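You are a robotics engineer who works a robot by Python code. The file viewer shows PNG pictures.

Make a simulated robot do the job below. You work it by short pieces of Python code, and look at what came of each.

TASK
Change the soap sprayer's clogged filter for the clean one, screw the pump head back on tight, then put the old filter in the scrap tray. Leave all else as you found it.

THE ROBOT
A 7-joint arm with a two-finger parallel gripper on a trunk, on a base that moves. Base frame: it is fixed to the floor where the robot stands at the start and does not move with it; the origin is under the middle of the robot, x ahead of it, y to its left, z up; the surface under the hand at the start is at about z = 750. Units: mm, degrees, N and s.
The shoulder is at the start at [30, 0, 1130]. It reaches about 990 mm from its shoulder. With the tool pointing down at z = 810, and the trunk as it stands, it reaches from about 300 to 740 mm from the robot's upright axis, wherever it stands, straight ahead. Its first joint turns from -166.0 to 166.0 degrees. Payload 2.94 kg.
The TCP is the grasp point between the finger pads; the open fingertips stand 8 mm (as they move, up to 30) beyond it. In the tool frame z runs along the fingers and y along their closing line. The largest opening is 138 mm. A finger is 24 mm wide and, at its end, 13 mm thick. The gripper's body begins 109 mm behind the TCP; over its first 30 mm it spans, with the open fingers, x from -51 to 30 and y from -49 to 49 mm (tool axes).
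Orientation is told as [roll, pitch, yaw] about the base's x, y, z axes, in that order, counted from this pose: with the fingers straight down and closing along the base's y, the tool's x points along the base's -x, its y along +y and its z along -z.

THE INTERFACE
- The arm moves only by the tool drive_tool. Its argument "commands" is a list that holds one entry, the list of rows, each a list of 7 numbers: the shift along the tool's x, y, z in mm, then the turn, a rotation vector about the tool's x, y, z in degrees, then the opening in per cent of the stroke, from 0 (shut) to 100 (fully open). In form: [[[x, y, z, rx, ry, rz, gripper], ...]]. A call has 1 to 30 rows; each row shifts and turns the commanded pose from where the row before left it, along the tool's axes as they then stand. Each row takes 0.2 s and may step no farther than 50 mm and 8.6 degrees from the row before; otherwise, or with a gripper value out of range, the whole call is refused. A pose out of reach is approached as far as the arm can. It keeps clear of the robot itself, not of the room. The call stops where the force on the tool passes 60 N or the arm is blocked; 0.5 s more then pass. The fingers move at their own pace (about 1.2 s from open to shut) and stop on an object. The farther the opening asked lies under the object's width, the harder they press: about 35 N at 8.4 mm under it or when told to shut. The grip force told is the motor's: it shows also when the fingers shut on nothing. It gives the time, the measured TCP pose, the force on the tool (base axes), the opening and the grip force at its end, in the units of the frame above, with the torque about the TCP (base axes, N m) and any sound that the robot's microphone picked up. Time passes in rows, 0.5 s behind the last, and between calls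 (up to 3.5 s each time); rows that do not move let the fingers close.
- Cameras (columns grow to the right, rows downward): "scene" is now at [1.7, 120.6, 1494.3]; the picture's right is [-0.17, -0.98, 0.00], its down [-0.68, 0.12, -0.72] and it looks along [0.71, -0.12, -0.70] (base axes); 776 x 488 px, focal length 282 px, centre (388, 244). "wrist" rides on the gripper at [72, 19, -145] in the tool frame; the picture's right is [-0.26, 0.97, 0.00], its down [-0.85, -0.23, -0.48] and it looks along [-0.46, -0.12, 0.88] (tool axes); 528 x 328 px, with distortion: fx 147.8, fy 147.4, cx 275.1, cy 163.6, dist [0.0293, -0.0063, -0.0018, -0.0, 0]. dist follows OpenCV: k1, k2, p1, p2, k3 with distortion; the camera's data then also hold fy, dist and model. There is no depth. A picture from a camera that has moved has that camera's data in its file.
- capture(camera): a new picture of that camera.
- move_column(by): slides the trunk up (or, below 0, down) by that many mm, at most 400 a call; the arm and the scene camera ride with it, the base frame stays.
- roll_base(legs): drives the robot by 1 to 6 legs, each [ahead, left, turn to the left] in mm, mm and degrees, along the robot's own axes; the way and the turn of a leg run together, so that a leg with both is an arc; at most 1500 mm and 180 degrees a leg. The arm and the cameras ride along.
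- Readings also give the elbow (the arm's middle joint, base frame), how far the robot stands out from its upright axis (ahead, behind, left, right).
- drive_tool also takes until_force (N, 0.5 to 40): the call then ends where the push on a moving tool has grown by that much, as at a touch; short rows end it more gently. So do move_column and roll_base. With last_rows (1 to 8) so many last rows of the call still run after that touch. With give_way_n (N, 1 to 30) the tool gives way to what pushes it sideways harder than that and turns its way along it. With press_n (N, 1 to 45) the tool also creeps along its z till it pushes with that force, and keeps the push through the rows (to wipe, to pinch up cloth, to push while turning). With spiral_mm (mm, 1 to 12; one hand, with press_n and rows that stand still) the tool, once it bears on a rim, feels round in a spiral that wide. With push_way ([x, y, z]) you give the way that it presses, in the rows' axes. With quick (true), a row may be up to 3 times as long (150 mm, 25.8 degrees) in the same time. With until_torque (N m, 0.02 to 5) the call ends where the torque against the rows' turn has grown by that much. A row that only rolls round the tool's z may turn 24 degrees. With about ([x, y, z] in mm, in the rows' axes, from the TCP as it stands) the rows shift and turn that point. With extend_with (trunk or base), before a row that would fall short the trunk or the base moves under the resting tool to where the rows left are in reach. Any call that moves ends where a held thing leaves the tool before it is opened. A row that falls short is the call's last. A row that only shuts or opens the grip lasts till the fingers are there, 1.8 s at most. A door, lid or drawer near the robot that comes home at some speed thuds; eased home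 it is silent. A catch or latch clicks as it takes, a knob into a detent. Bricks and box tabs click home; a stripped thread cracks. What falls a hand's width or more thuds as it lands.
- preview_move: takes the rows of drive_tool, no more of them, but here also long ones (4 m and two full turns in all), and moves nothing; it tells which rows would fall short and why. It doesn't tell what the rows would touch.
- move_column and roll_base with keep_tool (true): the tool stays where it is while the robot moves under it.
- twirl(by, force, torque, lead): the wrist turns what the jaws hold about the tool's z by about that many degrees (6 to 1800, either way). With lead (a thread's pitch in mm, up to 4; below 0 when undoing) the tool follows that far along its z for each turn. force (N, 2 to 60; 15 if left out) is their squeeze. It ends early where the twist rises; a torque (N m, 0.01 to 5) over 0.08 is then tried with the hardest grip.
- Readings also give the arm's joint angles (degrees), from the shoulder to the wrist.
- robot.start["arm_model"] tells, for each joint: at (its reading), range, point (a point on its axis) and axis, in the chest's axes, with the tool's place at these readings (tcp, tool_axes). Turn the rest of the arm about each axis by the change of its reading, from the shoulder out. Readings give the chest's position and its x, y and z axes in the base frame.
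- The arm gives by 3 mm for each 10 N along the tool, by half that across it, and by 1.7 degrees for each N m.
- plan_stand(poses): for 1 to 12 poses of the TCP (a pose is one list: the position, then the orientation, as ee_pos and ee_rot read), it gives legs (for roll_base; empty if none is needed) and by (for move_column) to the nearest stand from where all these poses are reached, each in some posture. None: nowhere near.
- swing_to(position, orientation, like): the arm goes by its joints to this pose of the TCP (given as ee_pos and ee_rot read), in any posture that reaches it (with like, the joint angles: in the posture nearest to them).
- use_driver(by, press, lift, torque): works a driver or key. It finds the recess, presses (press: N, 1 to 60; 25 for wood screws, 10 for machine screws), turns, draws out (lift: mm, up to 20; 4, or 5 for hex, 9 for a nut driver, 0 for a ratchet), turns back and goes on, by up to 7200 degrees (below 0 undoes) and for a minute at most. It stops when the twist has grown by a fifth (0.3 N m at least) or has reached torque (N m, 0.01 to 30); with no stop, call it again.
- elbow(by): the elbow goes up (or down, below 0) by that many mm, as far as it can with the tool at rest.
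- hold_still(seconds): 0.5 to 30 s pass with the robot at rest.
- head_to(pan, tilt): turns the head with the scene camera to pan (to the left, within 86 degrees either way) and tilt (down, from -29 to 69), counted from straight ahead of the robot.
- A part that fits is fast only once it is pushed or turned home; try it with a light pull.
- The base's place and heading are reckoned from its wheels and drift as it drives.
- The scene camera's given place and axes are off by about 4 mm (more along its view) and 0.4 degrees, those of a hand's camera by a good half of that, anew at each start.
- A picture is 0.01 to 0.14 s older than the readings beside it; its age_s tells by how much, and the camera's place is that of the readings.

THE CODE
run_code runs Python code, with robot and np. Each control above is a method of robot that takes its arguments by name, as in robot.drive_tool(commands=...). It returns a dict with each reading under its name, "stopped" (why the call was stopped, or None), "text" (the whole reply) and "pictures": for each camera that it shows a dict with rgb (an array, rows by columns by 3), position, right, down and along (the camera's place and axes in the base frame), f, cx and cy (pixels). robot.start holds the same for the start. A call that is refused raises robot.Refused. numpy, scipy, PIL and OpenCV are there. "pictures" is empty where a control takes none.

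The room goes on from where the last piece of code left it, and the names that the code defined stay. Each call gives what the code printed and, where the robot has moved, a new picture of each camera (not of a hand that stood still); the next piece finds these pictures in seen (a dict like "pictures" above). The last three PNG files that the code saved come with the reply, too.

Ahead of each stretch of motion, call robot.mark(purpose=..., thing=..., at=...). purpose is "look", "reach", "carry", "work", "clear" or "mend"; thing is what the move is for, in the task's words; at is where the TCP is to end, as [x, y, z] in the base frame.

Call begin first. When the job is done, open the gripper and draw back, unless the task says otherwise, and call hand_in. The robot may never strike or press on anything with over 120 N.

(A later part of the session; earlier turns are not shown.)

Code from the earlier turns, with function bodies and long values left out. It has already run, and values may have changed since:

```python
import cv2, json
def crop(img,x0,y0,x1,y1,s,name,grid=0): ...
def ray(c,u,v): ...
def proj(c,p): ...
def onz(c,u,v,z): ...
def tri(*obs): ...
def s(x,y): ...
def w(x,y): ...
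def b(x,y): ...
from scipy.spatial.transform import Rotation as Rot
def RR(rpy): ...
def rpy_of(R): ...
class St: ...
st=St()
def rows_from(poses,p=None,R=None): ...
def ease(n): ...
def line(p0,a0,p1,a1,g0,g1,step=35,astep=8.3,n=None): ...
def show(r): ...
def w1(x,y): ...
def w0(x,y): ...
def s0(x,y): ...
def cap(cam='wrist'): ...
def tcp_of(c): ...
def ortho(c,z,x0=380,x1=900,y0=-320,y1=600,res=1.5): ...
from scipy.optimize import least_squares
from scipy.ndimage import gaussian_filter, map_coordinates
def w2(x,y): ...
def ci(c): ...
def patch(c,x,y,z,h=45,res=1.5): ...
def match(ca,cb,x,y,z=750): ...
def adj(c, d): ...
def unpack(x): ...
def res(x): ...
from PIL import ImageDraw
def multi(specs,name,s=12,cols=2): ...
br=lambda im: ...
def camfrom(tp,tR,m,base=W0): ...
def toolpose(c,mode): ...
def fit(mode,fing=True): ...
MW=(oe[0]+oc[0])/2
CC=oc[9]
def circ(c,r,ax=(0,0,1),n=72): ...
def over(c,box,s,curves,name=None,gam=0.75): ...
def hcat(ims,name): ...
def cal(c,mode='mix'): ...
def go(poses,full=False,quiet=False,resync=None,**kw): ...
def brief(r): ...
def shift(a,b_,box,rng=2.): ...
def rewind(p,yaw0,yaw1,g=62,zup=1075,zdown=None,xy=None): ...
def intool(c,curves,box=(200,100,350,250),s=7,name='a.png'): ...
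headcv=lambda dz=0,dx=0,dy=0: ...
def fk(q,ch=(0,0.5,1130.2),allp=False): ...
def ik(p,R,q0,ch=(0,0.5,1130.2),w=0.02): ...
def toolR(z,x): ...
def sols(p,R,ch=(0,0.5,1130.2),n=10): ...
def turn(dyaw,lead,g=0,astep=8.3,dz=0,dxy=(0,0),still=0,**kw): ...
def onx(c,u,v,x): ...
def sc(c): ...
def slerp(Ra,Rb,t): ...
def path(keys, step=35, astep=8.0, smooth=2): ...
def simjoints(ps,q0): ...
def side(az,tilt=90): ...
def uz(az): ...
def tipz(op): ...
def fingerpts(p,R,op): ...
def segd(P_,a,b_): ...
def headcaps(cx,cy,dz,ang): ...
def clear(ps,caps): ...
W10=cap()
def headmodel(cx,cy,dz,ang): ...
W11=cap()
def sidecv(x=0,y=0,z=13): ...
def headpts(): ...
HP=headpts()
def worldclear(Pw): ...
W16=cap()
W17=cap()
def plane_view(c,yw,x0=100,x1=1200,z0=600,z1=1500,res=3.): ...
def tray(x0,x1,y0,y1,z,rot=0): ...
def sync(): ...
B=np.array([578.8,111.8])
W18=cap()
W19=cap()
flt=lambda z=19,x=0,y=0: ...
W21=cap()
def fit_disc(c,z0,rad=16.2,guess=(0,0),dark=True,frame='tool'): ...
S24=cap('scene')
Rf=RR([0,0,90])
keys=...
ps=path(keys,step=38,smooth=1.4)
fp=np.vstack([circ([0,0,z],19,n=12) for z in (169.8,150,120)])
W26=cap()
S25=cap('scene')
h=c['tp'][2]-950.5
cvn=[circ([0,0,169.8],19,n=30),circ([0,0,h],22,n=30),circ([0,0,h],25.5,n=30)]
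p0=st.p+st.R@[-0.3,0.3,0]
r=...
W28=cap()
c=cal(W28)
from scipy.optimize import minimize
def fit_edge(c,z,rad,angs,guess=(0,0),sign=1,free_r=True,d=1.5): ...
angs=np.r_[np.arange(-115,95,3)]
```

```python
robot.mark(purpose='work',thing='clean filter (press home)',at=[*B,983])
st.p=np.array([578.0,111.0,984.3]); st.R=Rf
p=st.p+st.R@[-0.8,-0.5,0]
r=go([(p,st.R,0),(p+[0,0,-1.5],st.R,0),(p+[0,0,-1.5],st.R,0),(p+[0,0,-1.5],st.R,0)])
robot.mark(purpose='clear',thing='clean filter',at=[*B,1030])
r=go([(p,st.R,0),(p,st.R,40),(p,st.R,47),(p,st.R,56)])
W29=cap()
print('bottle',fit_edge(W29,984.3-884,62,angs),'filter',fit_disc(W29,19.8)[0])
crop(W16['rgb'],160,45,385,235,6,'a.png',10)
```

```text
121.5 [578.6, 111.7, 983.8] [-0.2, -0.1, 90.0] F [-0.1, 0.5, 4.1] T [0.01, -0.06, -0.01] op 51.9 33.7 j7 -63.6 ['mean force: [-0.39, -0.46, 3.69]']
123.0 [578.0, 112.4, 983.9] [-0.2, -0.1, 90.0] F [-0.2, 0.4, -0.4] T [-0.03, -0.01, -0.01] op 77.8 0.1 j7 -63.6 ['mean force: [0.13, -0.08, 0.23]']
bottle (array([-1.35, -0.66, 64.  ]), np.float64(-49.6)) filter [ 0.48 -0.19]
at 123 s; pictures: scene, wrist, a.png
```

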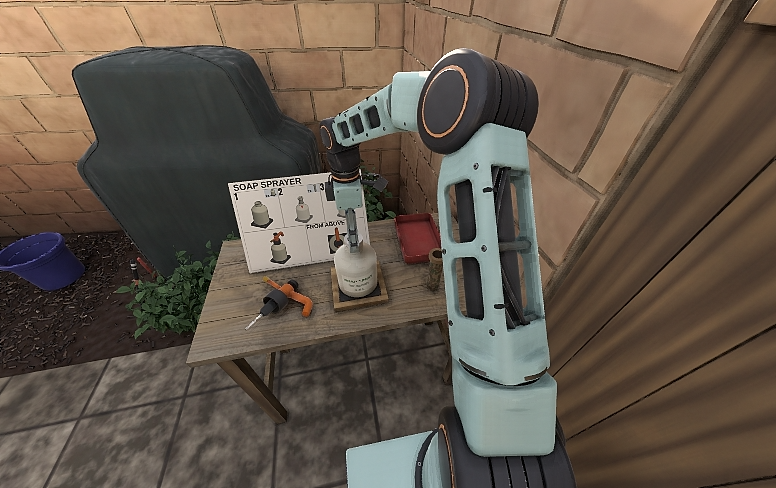

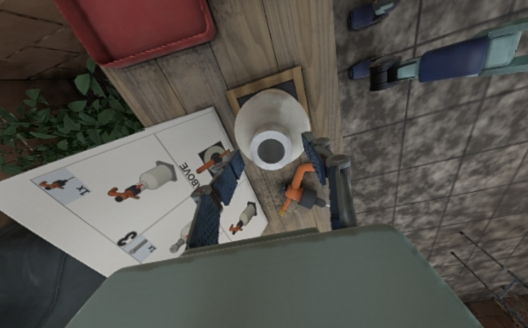

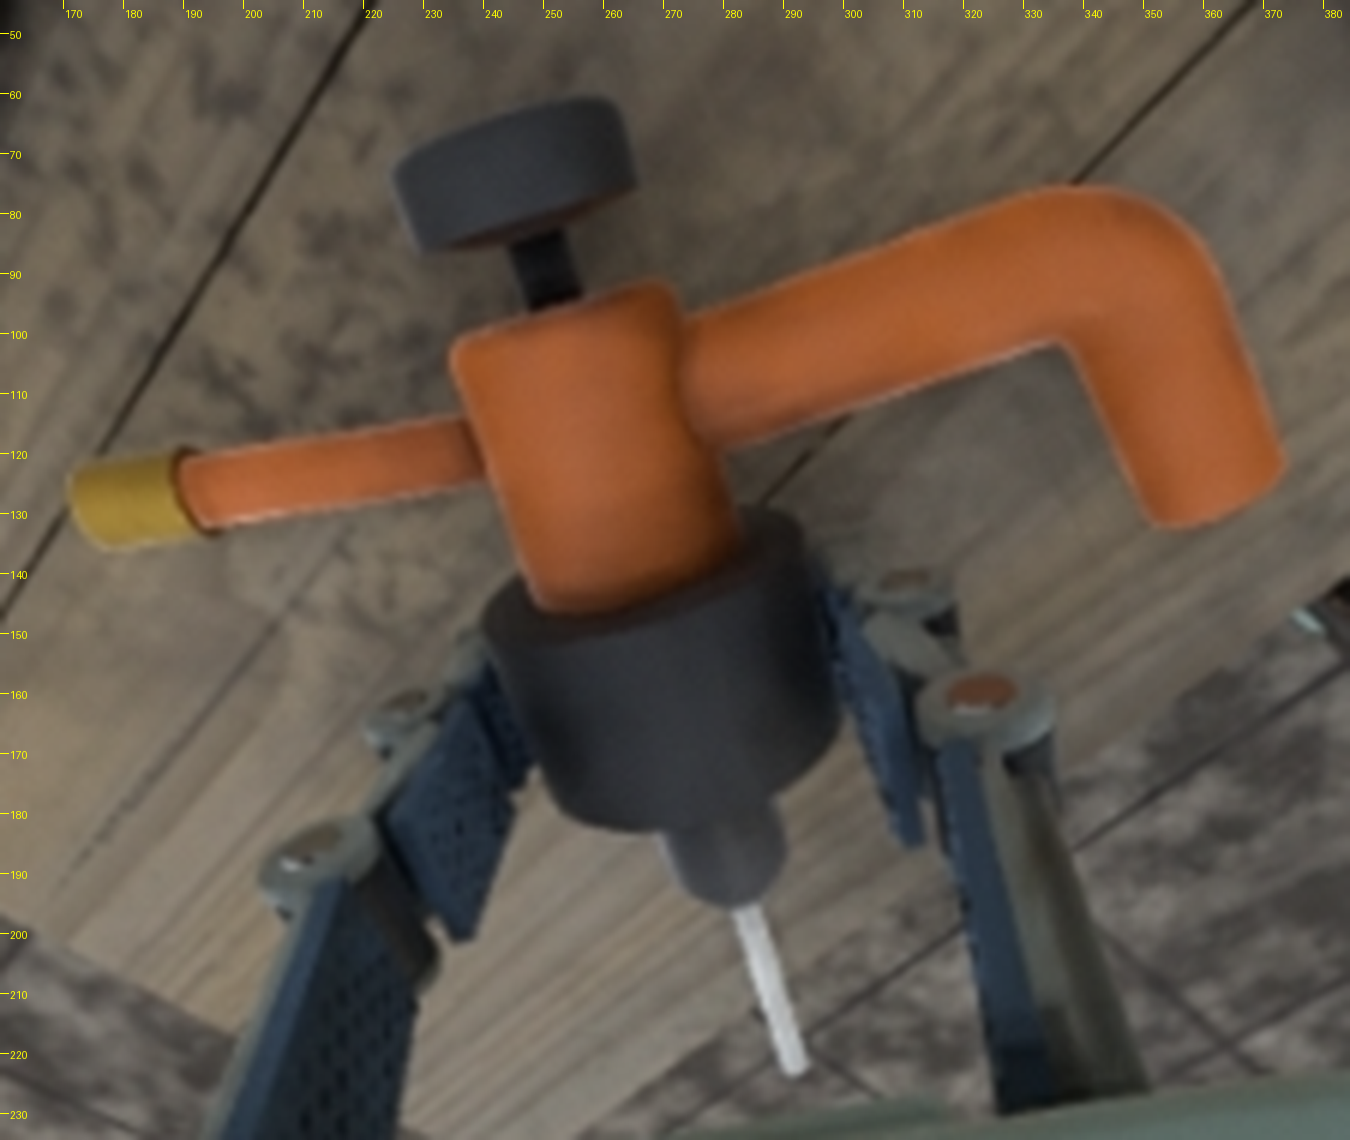

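```python
PAR=dict(cr=30.3,ch=18.7,br=19.,bt=62.,kr=17.5,k0=75.,k1=87.7,pr=13.,p0=-48.,tr=3.,t0=-122.,hr=11.,hx0=47.,hx1=45.,hy1=80.,gx0=38.,gy0=90.,gx1=5.,gy1=99.,nr=5.5,nx0=43.,nx1=53.,ny1=-72.,mr=7.5,ny2=-89.)
def prims(P_):
    g=lambda x,y=0:np.array([x,y,0.]); s=(P_['nx1']-P_['nx0'])/P_['ny1']
    # (a, b, r, ends drawn)
    return [(g(-P_['ch']),g(P_['ch']),P_['cr'],(1,1)),(g(P_['ch']),g(P_['bt']),P_['br'],(0,1)),(g(P_['k0']),g(P_['k1']),P_['kr'],(1,1)),
            (g(P_['p0']),g(-P_['ch']),P_['pr'],(0,0)),(g(P_['t0']),g(P_['p0']),P_['tr'],(1,0)),
            (g(P_['hx0']),g(P_['hx1'],P_['hy1']-6),P_['hr'],(0,0)),(g(P_['gx0']-6,P_['gy0']),g(P_['gx1'],P_['gy1']),P_['hr'],(0,1)),
            (g(P_['nx0']),g(P_['nx1'],P_['ny1']),P_['nr'],(0,0)),(g(P_['nx1'],P_['ny1']),g(P_['nx0']+s*P_['ny2'],P_['ny2']),P_['mr'],(0,1))]
def basis(ax):
    u_=np.cross(ax,[0,0,1.]);u_/=np.linalg.norm(u_);return u_,np.cross(ax,u_)
def samples(P_,o,spec=None):
    # o: camera position in the head frame. returns points, outward normals, spec
    L=prims(P_); out=[];nn=[];sp=[]
    if spec is None:
        spec=[]
        for i,(a,b_,r_,e) in enumerate(L):
            n=max(3,int(np.linalg.norm(b_-a)/3))
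            for s_ in(-1,1):
                for t in (np.arange(n)+.5)/n: spec.append((i,'s',s_,t))
            for k in(0,1):
                if e[k]:
                    m=max(8,int(r_*2))
                    for t in np.arange(m)*2*np.pi/m: spec.append((i,'e',k,t))
    for i,kind,s_,t in spec:
        a,b_,r_,e=L[i]; ax=(b_-a)/np.linalg.norm(b_-a)
        if kind=='s':
            c_=a+(b_-a)*t; v=o-c_; v-=ax*(v@ax); d=np.linalg.norm(v); v/=d; w_=np.cross(ax,v); cs=r_/d
            n=v*cs+s_*w_*np.sqrt(1-cs*cs); out.append(c_+r_*n); nn.append(ax)
        else:
            u_,v_=basis(ax); n=u_*np.cos(t)+v_*np.sin(t); c_=b_ if s_ else a
            out.append(c_+r_*n); nn.append(np.cross(ax,n))
    return np.array(out),np.array(nn),spec
def hits(o,D,L):
    H=np.zeros(len(D),bool); ts=np.linspace(0.55,1.45,140)
    Pp=o+D[:,None,:]*ts[None,:,None]
    for a,b_,r_,e in L:
        ax=b_-a;l=np.linalg.norm(ax);ax=ax/l; q=Pp-a; h=q@ax; rr=np.linalg.norm(q-h[...,None]*ax,axis=2)
        H|=((h>=0)&(h<=l)&(rr<r_)).any(1)
    return H
def edges(k,P_,Rh,ph,search=3.,mask=None):
    o=Rh.T@(k['position']-ph); X,Tn,spec=samples(P_,o); L=prims(P_)
    L2=L+[(np.array([PAR['hx1'],PAR['hy1']-8,0]),np.array([PAR['gx0']-4,PAR['gy0']+2,0]),PAR['hr']+2,0),(np.array([60,0,0.]),np.array([76,0,0.]),5,0),(np.array([-58,0,0.]),np.array([-46,0,0.]),11,0)]
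    D=X-o; nrm=np.cross(D,Tn); nrm/=np.linalg.norm(nrm,axis=1)[:,None]
    h1=hits(o,D+nrm*1.2,L2); h2=hits(o,D-nrm*1.2,L2); ok=h1^h2
    Xw=X@Rh.T+ph; uv=proj(k,Xw); n2=proj(k,Xw+(nrm@Rh.T)*0.5)-uv; n2/=np.linalg.norm(n2,axis=1)[:,None]
    lab=cv2.cvtColor(k['rgb'],cv2.COLOR_RGB2LAB).astype(float); lab=np.stack([gaussian_filter(lab[...,i],0.5) for i in range(3)],-1)*[1,1.6,1.6]
    ss=np.arange(-search-.5,search+.51,.125); res_=[]
    for i in np.nonzero(ok)[0]:
        if not(4<uv[i,0]<k['rgb'].shape[1]-5 and 4<uv[i,1]<k['rgb'].shape[0]-5): continue
        if mask is not None and not mask(*uv[i]): continue
        pp=uv[i]+ss[:,None]*n2[i]; prof=np.stack([map_coordinates(lab[...,j],[pp[:,1],pp[:,0]],order=1) for j in range(3)],1)
        gr=np.linalg.norm(prof[8:]-prof[:-8],axis=1); gr=gaussian_filter(gr,2); j=gr.argmax()
        if 0<j<len(gr)-1 and gr[j]>7: res_.append((spec[i],pp[j+4],n2[i]))
    return res_
def resid(k,P_,Rh,ph,E):
    o=Rh.T@(k['position']-ph); X,_,_=samples(P_,o,[e[0] for e in E]); uv=proj(k,X@Rh.T+ph)
    return np.sum((uv-np.array([e[1] for e in E]))*np.array([e[2] for e in E]),1)
def drawfit(k,P_,Rh,ph,E,box,s,name=None):
    o=Rh.T@(k['position']-ph); X,_,_=samples(P_,o,[e[0] for e in E]); im=over(k,box,s,[X@Rh.T+ph]); d=ImageDraw.Draw(im)
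    for e in E:
        p=(e[1]-box[:2]+0.5)*s; d.ellipse([p[0]-1,p[1]-1,p[0]+1,p[1]+1],fill=(0,255,255))
    if name: im.save(name)
    return im
def toolcam(c): return camfrom(np.zeros(3),np.eye(3),MW,c)
nofing=lambda u_,v_: v_<228 and not(130<v_<182 and u_>292.5 and u_<335) and not (143<v_<173 and u_<250 and u_>225)
k16=toolcam(W16); k10=toolcam(W10); k11=toolcam(W11)
keys_=list(PAR); x=np.array([PAR[n] for n in keys_]); xp=x.copy()
poses=np.array([[0,0,13,0,0,0],[-0.8,-0.8,72,0,0,0],[0,0,13,0,0,0]],float); pp0=poses.copy()
views=[(k16,nofing),(k10,None),(k11,lambda u_,v_: not (143<v_<173 and u_<250 and u_>225))]
RP=lambda q:(Rot.from_rotvec(q[3:],degrees=True).as_matrix(),q[:3])
for it,srch in enumerate((3,2,1.5)):
    P_=dict(zip(keys_,x)); Es=[edges(k,P_,*RP(q),srch,m) for (k,m),q in zip(views,poses)]
    def f(z):
        P_=dict(zip(keys_,z[:len(x)])); qs=z[len(x):].reshape(3,6)
        return np.concatenate([resid(k,P_,*RP(q),E)/0.3 for (k,m),q,E in zip(views,qs,Es)]+[(z[:len(x)]-xp)/3,[(P_['cr']-30.3)/0.05],(qs[0]-pp0[0])/[.3,.3,2,1,.1,.1],(qs[1]-pp0[1])/[3,3,3,2,.2,.2],(qs[2]-pp0[2])/[1,1,2,1,.1,.1]])
    o=least_squares(f,np.r_[x,poses.ravel()],loss='soft_l1',max_nfev=8); x=o.x[:len(keys_)]; poses=o.x[len(keys_):].reshape(3,6)
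PAR=dict(zip(keys_,x)); print({k:round(float(v),1) for k,v in PAR.items()}); print(poses)
drawfit(k16,PAR,*RP(poses[0]),Es[0],(160,45,385,235),5,'a.png')
```

```text
{'cr': 30.3, 'ch': 18.8, 'br': 19.1, 'bt': 63.4, 'kr': 17.1, 'k0': 75.2, 'k1': 86.8, 'pr': 12.4, 'p0': -47.9, 'tr': 3.3, 't0': -118.2, 'hr': 11.1, 'hx0': 45.1, 'hx1': 48.6, 'hy1': 88.5, 'gx0': 37.2, 'gy0': 94.5, 'gx1': 3.4, 'gy1': 105.0, 'nr': 5.5, 'nx0': 43.5, 'nx1': 51.6, 'ny1': -56.9, 'mr': 7.8, 'ny2': -83.0}
[[ 0.84  0.16 10.93  4.65 -0.01  0.03]
 [ 0.02 -0.4  71.54  6.66 -0.07 -0.38]
 [ 0.83  0.15 10.75  4.85  0.02 -0.05]]
at 123 s; pictures: a.png
```

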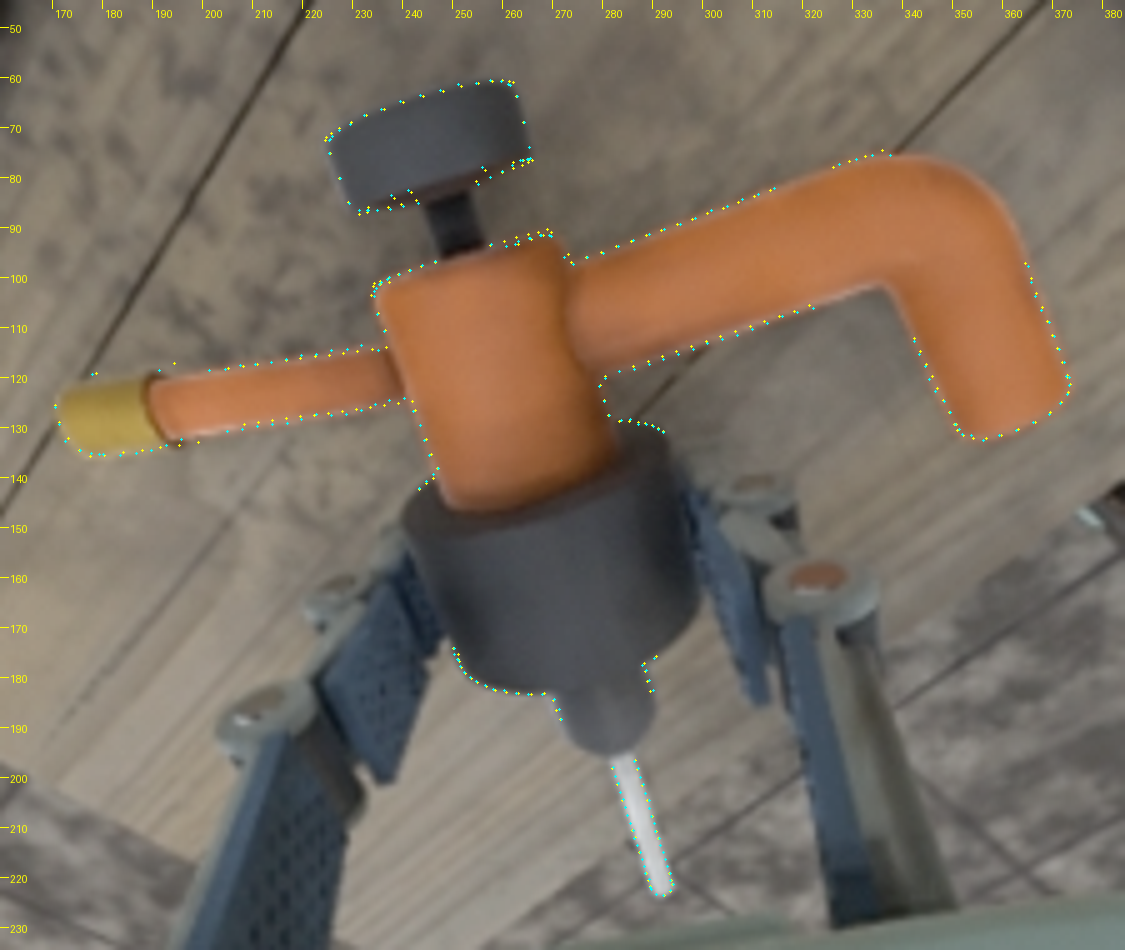

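```python
def fitpose(views,q0,srch=(5,3,2,1.5),prior=(10,10,10,10,10,10)):
    q=np.array(q0,float)
    for s_ in srch:
        Es=[edges(k,PAR,*RP(q),s_*w_,m) for k,m,w_ in views]
        f=lambda z:np.concatenate([resid(k,PAR,*RP(z),E)/0.3 for (k,m,w_),E in zip(views,Es)]+[(z-q0)/np.array(prior)])
        o=least_squares(f,q,loss='cauchy',max_nfev=15); q=o.x
    sd=np.sqrt(np.diag(np.linalg.inv(o.jac.T@o.jac)))
    return q,sd,Es
k17=toolcam(W17)
q17,sd,Es=fitpose([(k17,lambda u_,v_: v_<228,1)],[5,0,9,9,-13,0])
print(q17,sd,len(Es[0]))
im=drawfit(k17,PAR,*RP(q17),Es[0],(160,45,385,235),5,'a.png')
c17=cal(W17); Rhw=c17['tR']@RP(q17)[0]; phw=c17['tp']+c17['tR']@q17[:3]; print(phw,Rhw)
X,_,_=samples(PAR,Rhw.T@(CC[3]['position']-phw)); Xw=X@Rhw.T+phw
over(sc(S24),(235,268,320,338),12,[Xw],'b.png')
X,_,spec=samples(PAR,np.array([0,300.,0])); Xw=X@Rhw.T+phw
for i in range(9): print(i,round(min(Xw[j,2] for j in range(len(spec)) if spec[j][0]==i),1))
```

```text
[ 5.64  0.23  9.83 12.08 -9.64  2.71] [0.07 0.09 0.29 0.18 0.3  0.06] 221
[541.47 362.56 781.66] [[ 0.84 -0.55 -0.04]
 [-0.52 -0.81  0.27]
 [-0.17 -0.2  -0.96]]
0 748.5
1 751.8
2 749.8
3 773.2
4 787.1
5 746.6
6 746.3
7 nan
8 nan
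at 123 s; pictures: a.png, b.png
```

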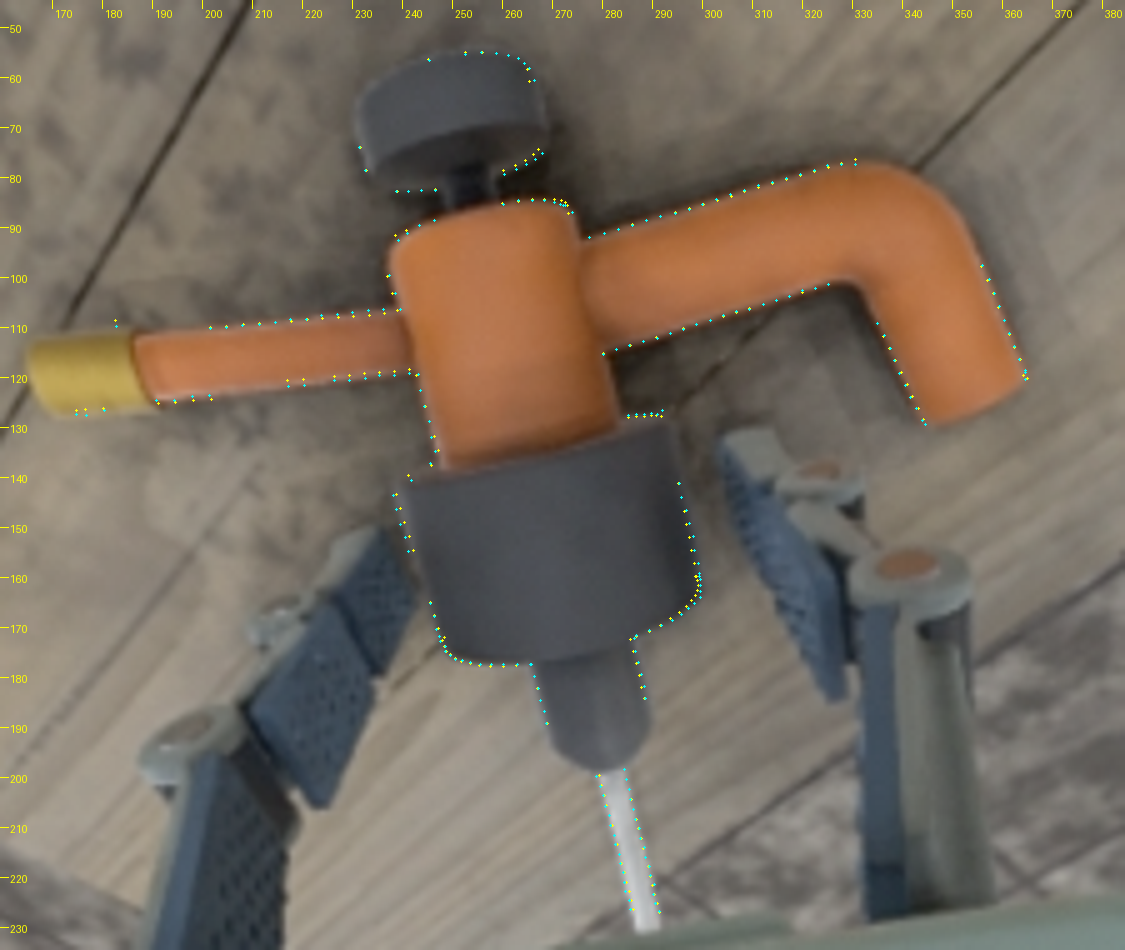

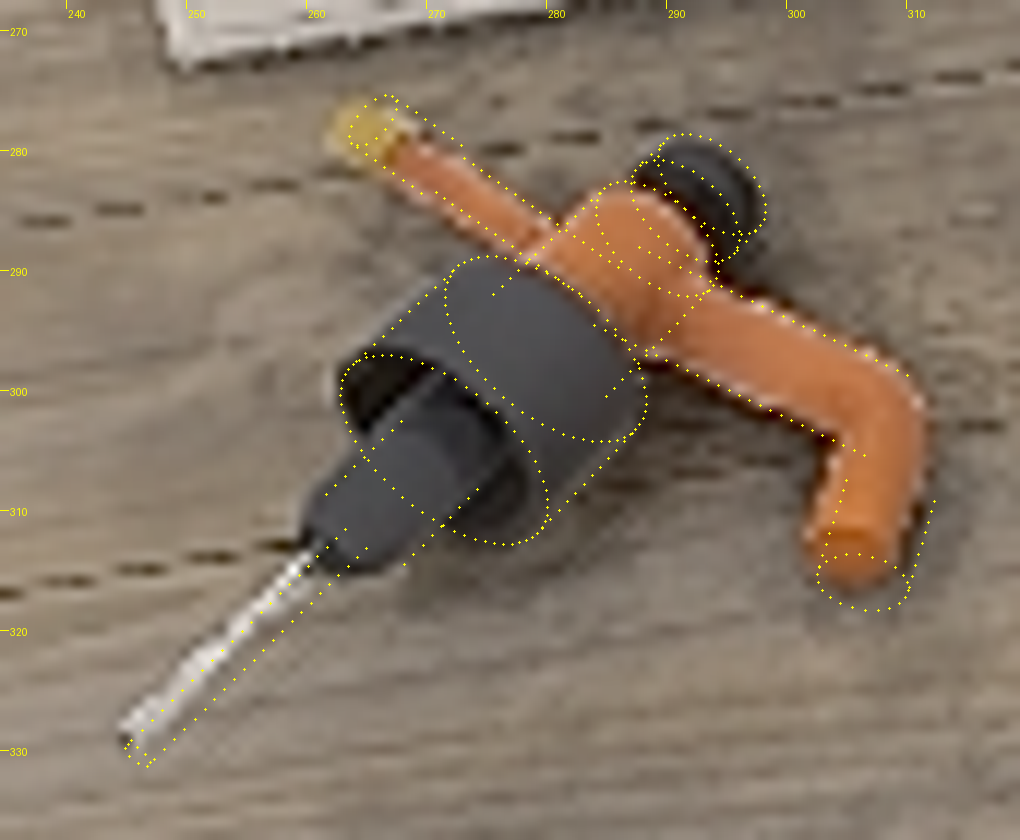

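```python
PAR.update(dict(hx0=46.5,hx1=47.,hy1=82.,gx0=38.,gy0=89.,gx1=5.,gy1=99.,nx0=43.,nx1=52.5,ny1=-72.,ny2=-89.,nr=5.8,hr=10.7,mr=7.8))
keys_=list(PAR); x=np.array([PAR[n] for n in keys_]); xp=x.copy()
def relcam(k,tp,tR):
    o=dict(k); o['position']=tR.T@(k['position']-tp)
    for n in('right','down','along'): o[n]=tR.T@k[n]
    return o
ks=relcam(sc(S24),c17['tp'],c17['tR'])
poses=np.array([[0.5,0,12,0,0,0],[-0.5,-0.5,72,0,0,0],[5.6,0.2,9.8,8,-10.5,2.7]],float); pp0=poses.copy()
views=[(k16,nofing,0),(k10,None,1),(k11,lambda u_,v_: not (143<v_<173 and u_<250 and u_>225),0),(k17,lambda u_,v_: v_<228,2),(ks,None,2)]
dS=np.zeros(2)
def shifted(k,d):
    o=dict(k);o['cx']=k['cx']+d[0];o['cy']=k['cy']+d[1];return o
for it,srch in enumerate((3,2,1.5,1.5)):
    P_=dict(zip(keys_,x)); Es=[edges(shifted(k,dS) if k is ks else k,P_,*RP(poses[j]),srch*(0.7 if k is ks else 1),m) for (k,m,j) in views]
    def f(z):
        P_=dict(zip(keys_,z[:len(x)])); qs=z[len(x):-2].reshape(3,6); d=z[-2:]
        return np.concatenate([resid(shifted(k,d) if k is ks else k,P_,*RP(qs[j]),E)/0.3 for (k,m,j),E in zip(views,Es)]+[(z[:len(x)]-xp)/2,[(P_['cr']-30.3)/0.05,(P_['ny2']+89)/0.3,(P_['ny1']+72)/0.1],(qs[0]-pp0[0])/[.5,.3,2,.3,.1,.1],(qs[1]-pp0[1])/[3,3,3,.5,.2,.2],d/0.3])
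    o=least_squares(f,np.r_[x,poses.ravel(),dS],loss='soft_l1',max_nfev=8); x=o.x[:len(keys_)]; poses=o.x[len(keys_):-2].reshape(3,6); dS=o.x[-2:]
PAR=dict(zip(keys_,x)); print({k:round(float(v),1) for k,v in PAR.items()}); print(poses,dS)
q17=poses[2]; qref=poses[0].copy()
Rhw=c17['tR']@RP(q17)[0]; phw=c17['tp']+c17['tR']@q17[:3]; print(phw,Rhw)
X,_,_=samples(PAR,Rhw.T@(CC[3]['position']-phw)); Xw=X@Rhw.T+phw
over(shifted(sc(S24),dS),(235,268,320,338),12,[Xw],'b.png')
drawfit(k17,PAR,*RP(q17),Es[3],(160,45,385,235),5,'a.png')
for i,(a,b_,r_,e) in enumerate(prims(PAR)):
    ax=(b_-a)/np.linalg.norm(b_-a); print(i,round(min((np.vstack([circ(a,r_,ax),circ(b_,r_,ax)])@Rhw.T+phw)[:,2]),1),end='; ')
```

```text
{'cr': 30.4, 'ch': 18.8, 'br': 19.3, 'bt': 63.1, 'kr': 17.0, 'k0': 75.0, 'k1': 86.6, 'pr': 12.5, 'p0': -48.5, 'tr': 3.3, 't0': -117.9, 'hr': 10.9, 'hx0': 45.0, 'hx1': 49.3, 'hy1': 83.9, 'gx0': 36.5, 'gy0': 91.4, 'gx1': 6.9, 'gy1': 100.0, 'nr': 5.9, 'nx0': 44.0, 'nx1': 51.5, 'ny1': -72.0, 'mr': 7.2, 'ny2': -88.3}
[[  0.99   0.17  10.76  -0.3   -0.01   0.  ]
 [  0.14  -0.39  71.56  -0.26  -0.48  -0.35]
 [  5.87   0.93   8.73   9.65 -10.79   2.96]] [-0.53  0.06]
[541.32 361.84 782.76] [[ 0.83 -0.55 -0.07]
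 [-0.52 -0.82  0.24]
 [-0.19 -0.16 -0.97]]
0 749.3; 1 751.6; 2 749.4; 3 774.2; 4 788.8; 5 750.0; 6 751.4; 7 768.4; 8 777.3;
at 123 s; pictures: b.png, a.png
```

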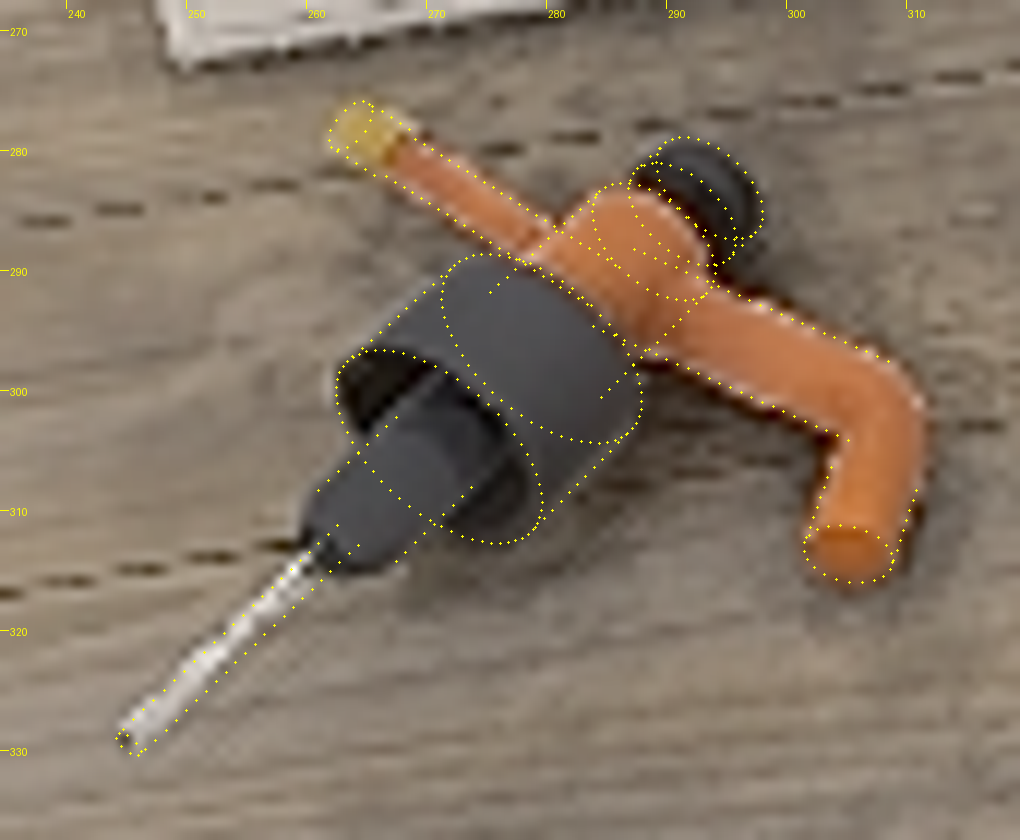

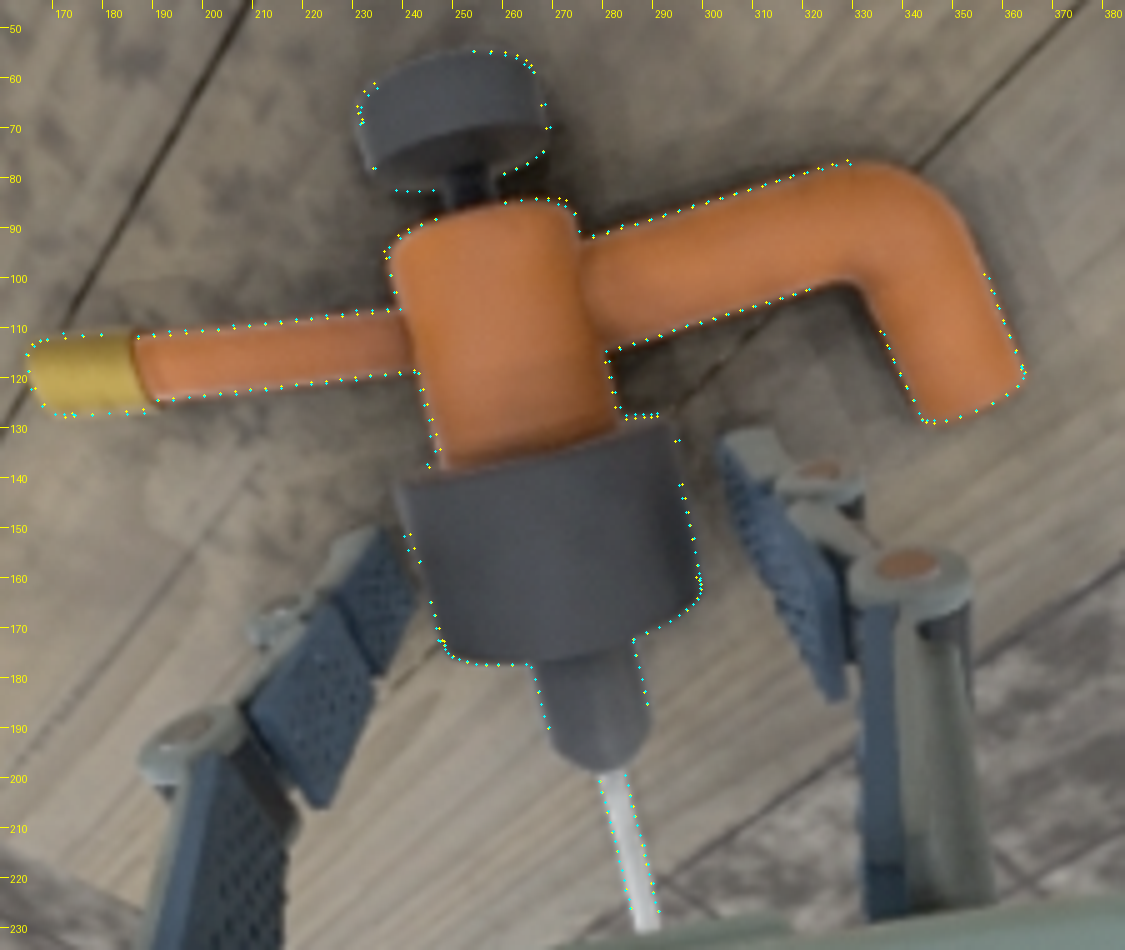

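```python
st.p=np.array([578.3,112.0,984.2])
Rg=Rhw@Rot.from_euler('x',-5,degrees=True).as_matrix(); U_,_,V_=np.linalg.svd(Rg); Rg=U_@V_
Pg=phw-Rg@[0.5,0,12]
print(Pg,rpy_of(Rg),fingerpts(Pg,Rg,82)[:,2].min(),fingerpts(Pg,Rg,60)[:,2].min())
robot.mark(purpose='reach',thing='pump head',at=list(Pg))
keys=[(st.p,st.R,56),(st.p+[0,0,52],st.R,58),([566,230,1030],slerp(st.R,Rg,0.5),60),(Pg-Rg[:,2]*140,Rg,60),(Pg-Rg[:,2]*45,Rg,60)]
ps=path(keys,step=42,astep=8,smooth=1.6); print(len(ps),[worldclear(fingerpts(p,R,82)) for p,R,g in ps])
print(robot.preview_move(commands=[rows_from(ps)])['text'])
r=go(ps)
W30=cap(); c=cal(W30); print(c['tp'],st.p)
q0=np.r_[c['tR'].T@(phw-c['tp']),Rot.from_matrix(c['tR'].T@Rhw).as_rotvec(degrees=True)]; print(q0)
k=toolcam(W30); q,sd,Es=fitpose([(k,lambda u_,v_: v_<228,1)],q0,srch=(3,2,1.5),prior=(3,3,2,1,1,1)); print(q,sd,len(Es[0]))
drawfit(k,PAR,*RP(q),Es[0],(180,55,365,225),6,'a.png')
```

```text
[542.37 360.08 794.59] [ -4.44 -11.14 147.7 ] 762.6869209687561 760.6435277495707
13 [(14, 177, 221), (34, 192, 248), (45, 199, 259), (51, 200, 257), (64, 203, 255), (80, 204, 247), (83, 197, 226), (85, 188, 199), (90, 181, 172), (99, 170, 141), (98, 155, 103), (104, 140, 70), (106, 135, 57)]
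every row is in reach
126.0 [550.8, 352.1, 839.1] [-4.3, -11.1, 147.5] F [-0.1, 0.1, 0.5] T [-0.02, 0.02, 0.01] op 83.0 0.0 j7 -102.7 []
[550.53 353.02 838.28] [547.83 352.51 838.61]
[-1.54  1.79 56.92  5.08 -0.02 -0.16]
[-2.54  1.11 57.62  4.74  1.13 -0.2 ] [0.06 0.09 0.28 0.25 0.45 0.06] 301
at 126 s; pictures: scene, wrist, a.png
```

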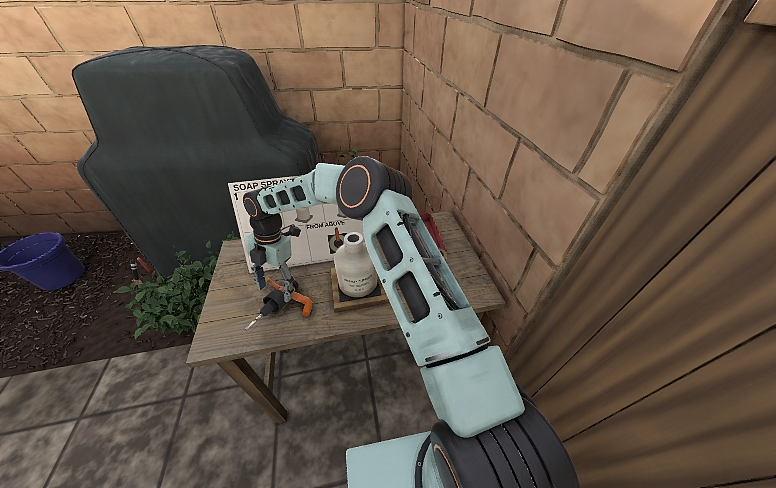

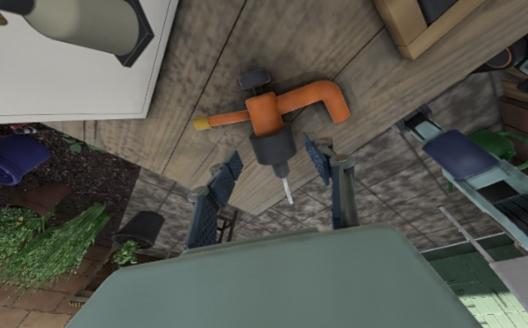

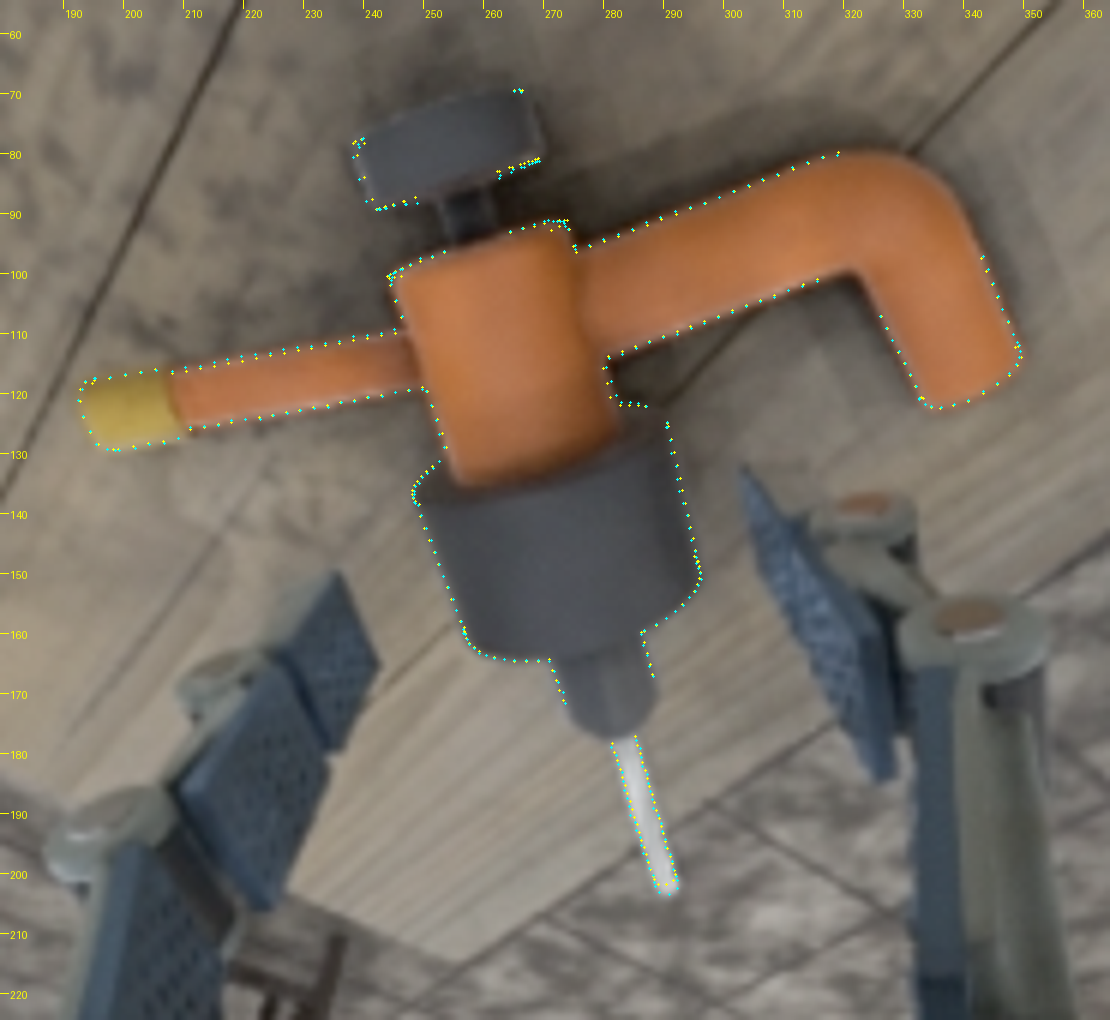

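```python
pg=st.p+st.R@[-3.4,1.0,46.3]; Rg2=st.R@Rot.from_rotvec([0,0.4,-0.2],degrees=True).as_matrix()
r=go(path([(st.p,st.R,60),(pg,Rg2,54)],step=20,smooth=1.2)+[(pg,Rg2,48),(pg,Rg2,45),(pg,Rg2,0),(pg,Rg2,0),(pg,Rg2,0)])
W31=cap(); k=toolcam(W31); q,sd,Es=fitpose([(k,nofing,1)],[1,0.2,11,4.7,0,0],srch=(3,2,1.5),prior=(3,1,3,3,3,1)); print(q,sd,len(Es[0]))
q16,sd,_=fitpose([(k16,nofing,1)],[1,0.2,11,0,0,0],srch=(3,2,1.5),prior=(3,1,3,3,3,1)); print('ref',q16)
drawfit(k,PAR,*RP(q),Es[0],(160,45,385,235),5,'a.png'); qh=q.copy()
c=cal(W31); print(c['tp'],st.p)
```

```text
128.6 [540.9, 361.8, 792.1] [-4.5, -10.7, 147.4] F [-0.2, 0.1, 1.0] T [0.01, -0.01, 0.02] op 60.3 33.9 j7 -101.4 ['mean force: [0.0, -0.07, 0.07]']
[ 2.21  0.38 10.06  5.51 -0.23  0.1 ] [0.05 0.11 0.2  0.2  0.28 0.06] 256
ref [ 0.99  0.22 10.68 -0.33  0.1   0.05]
[540.24 362.52 791.79] [538.84 361.25 793.9 ]
at 129 s; pictures: scene, wrist, a.png
```

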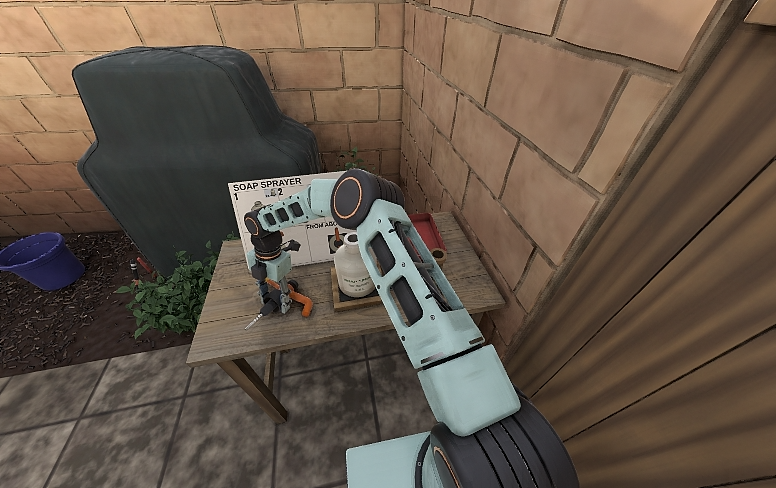

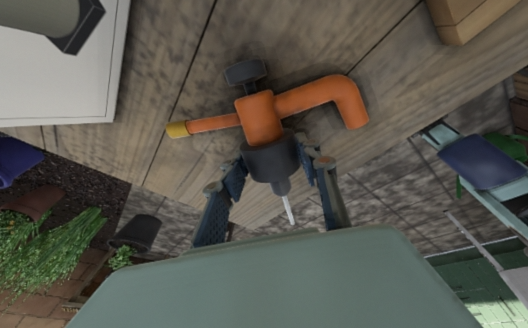

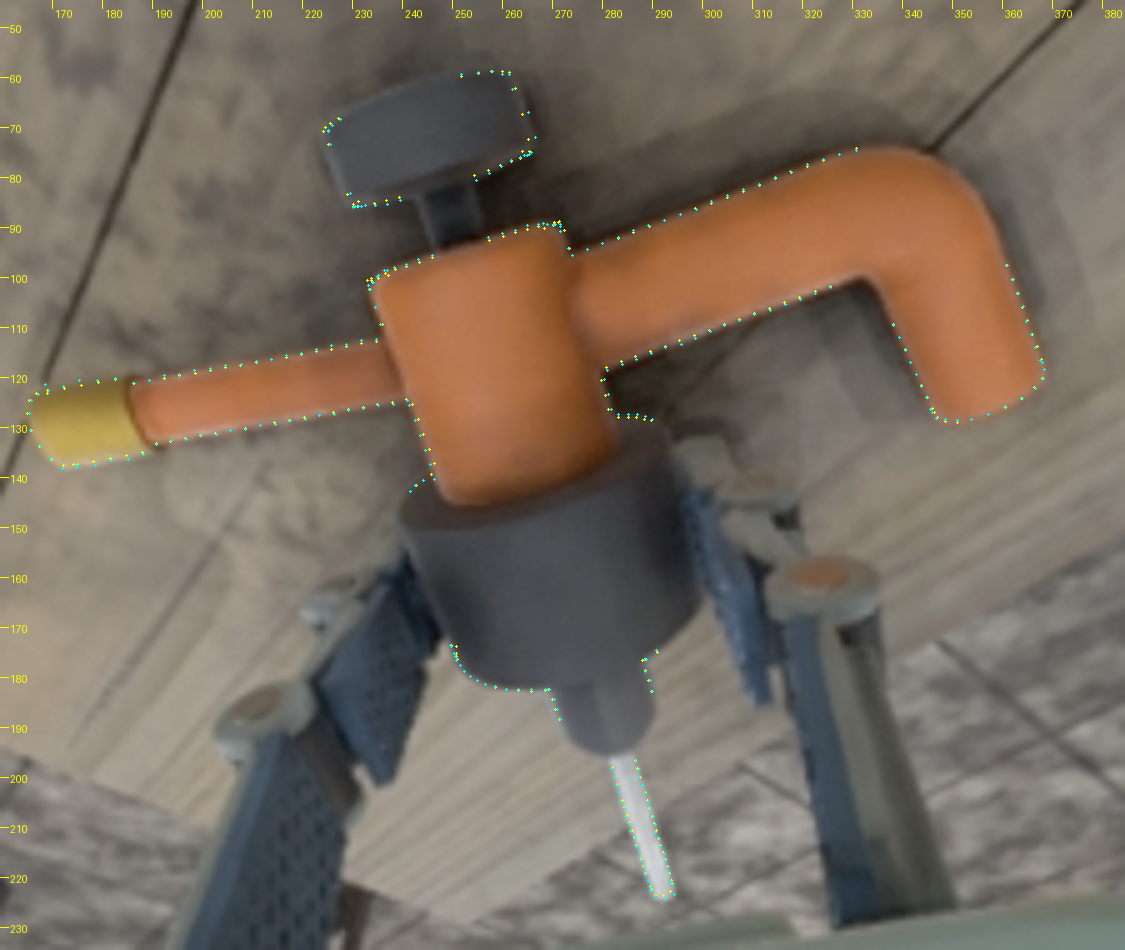

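```python
az=-48; u=uz(az); Rsd=side(az); B=np.array([578.6,111.8])
st.p=np.array([540.2,362.0,792.3])
Pup=np.array([*B,1098.])-Rsd@[0,qh[1],qh[2]]
robot.mark(purpose='carry',thing='pump head (back onto the bottle)',at=[Pup[0],Pup[1],958])
HPn=HP+[2,0,-3]
keys=[(st.p,st.R,0),(st.p+[0,0,100],st.R,0),([545,335,1020],slerp(st.R,Rsd,0.35),0),([560,220,1115],slerp(st.R,Rsd,0.85),0),(Pup+[0,18,20],Rsd,0),(Pup,Rsd,0)]
ps=path(keys,step=40,astep=7.8,smooth=1.6); print(len(ps),[worldclear(np.vstack([HPn@R.T+p,fingerpts(p,R,60)])) for p,R,g in ps])
down=[(Pup-[0,0,d],Rsd,0) for d in (45,90,140)]
print(robot.preview_move(commands=[rows_from(ps+down)])['text'])
```

```text
19 [(92, 73, 11), (92, 91, 43), (92, 111, 81), (87, 128, 114), (81, 143, 143), (84, 159, 168), (98, 175, 189), (114, 190, 198), (117, 232, 202), (121, 237, 203), (124, 245, 205), (127, 276, 209), (124, 276, 214), (115, 267, 222), (93, 259, 230), (62, 246, 233), (19, 232, 233), (7, 221, 223), (0, 216, 216)]
every row is in reach
at 129 s; pictures: scene, wrist
```

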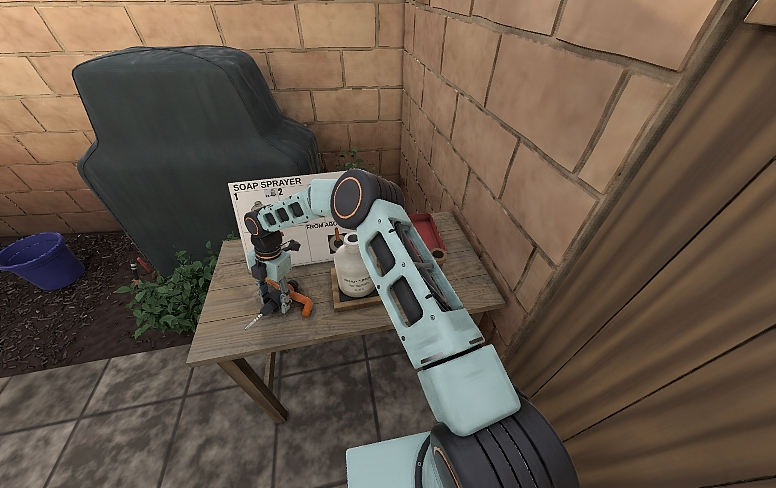

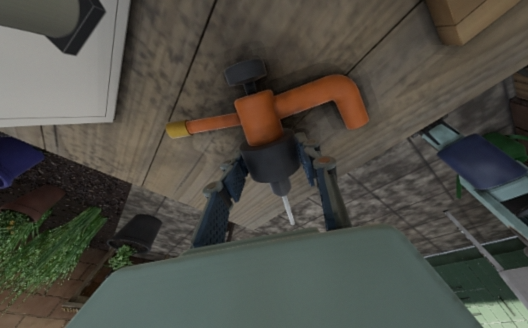

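```python
r=go(ps,full=True)
W32=cap(); S27=cap('scene'); c=cal(W32); print(c['tp'],st.p,Rot.from_matrix(st.R.T@c['tR']).as_rotvec(degrees=True))
k=toolcam(W32); q,sd,Es=fitpose([(k,nofing,1)],qh,srch=(2,1.5),prior=(3,1,3,3,3,1)); print(q,sd,len(Es[0]))
tip=c['tp']+c['tR']@(RP(q)[0]@[-118,0,0]+q[:3]); print('tip',tip)
fl=[circ([*B,965],25.5,n=40),circ([*B,965],16.2,n=30)]
hcat([over(c,(255,185,320,240),10,fl+[tip[None]]),over(sc(S27),(325,195,390,260),10,fl+[tip[None]])],'a.png')
```

```text
time_s: 132.9
ee_pos: [570.2, 119.0, 1100.2]
ee_rot: [-92.6, 89.9, 38.9]
ft_force: [0.8, 0.0, -0.6]
wrist_torque: [0.04, -0.01, 0.0]
opening: 60.3
grip_force: 33.7
joint angles: [-40.1, 41.5, 2.2, 105.7, -90.7, 91.3, -32.8]
elbow: [231.8, 170.1, 1375.1]
joints allow a turn about the tool's z of: [200.0, -140.0]
trunk travel left (down, up): [-349.0, 105.0]
robot x, y, heading: [1.5, 1.2, -0.1]
stands out: [621.0, 283.0, 381.0, 283.0]
chest position: [-0.2, 0.6, 1129.2]
chest axes: [[1.0, 0.0, -0.0001], [0.0, 1.0, 0.0], [0.0001, 0.0, 1.0]]
head pan, tilt: [-10.0, 44.0]
[ 570.1   118.51 1101.19] [ 572.15  119.53 1098.  ] [-0.46 -0.02  0.03]
[ 2.43  0.43  9.86  5.63 -0.89  0.16] [0.04 0.08 0.14 0.15 0.16 0.05] 234
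tip [575.29 112.46 985.63]
at 133 s; pictures: scene, wrist, a.png
```

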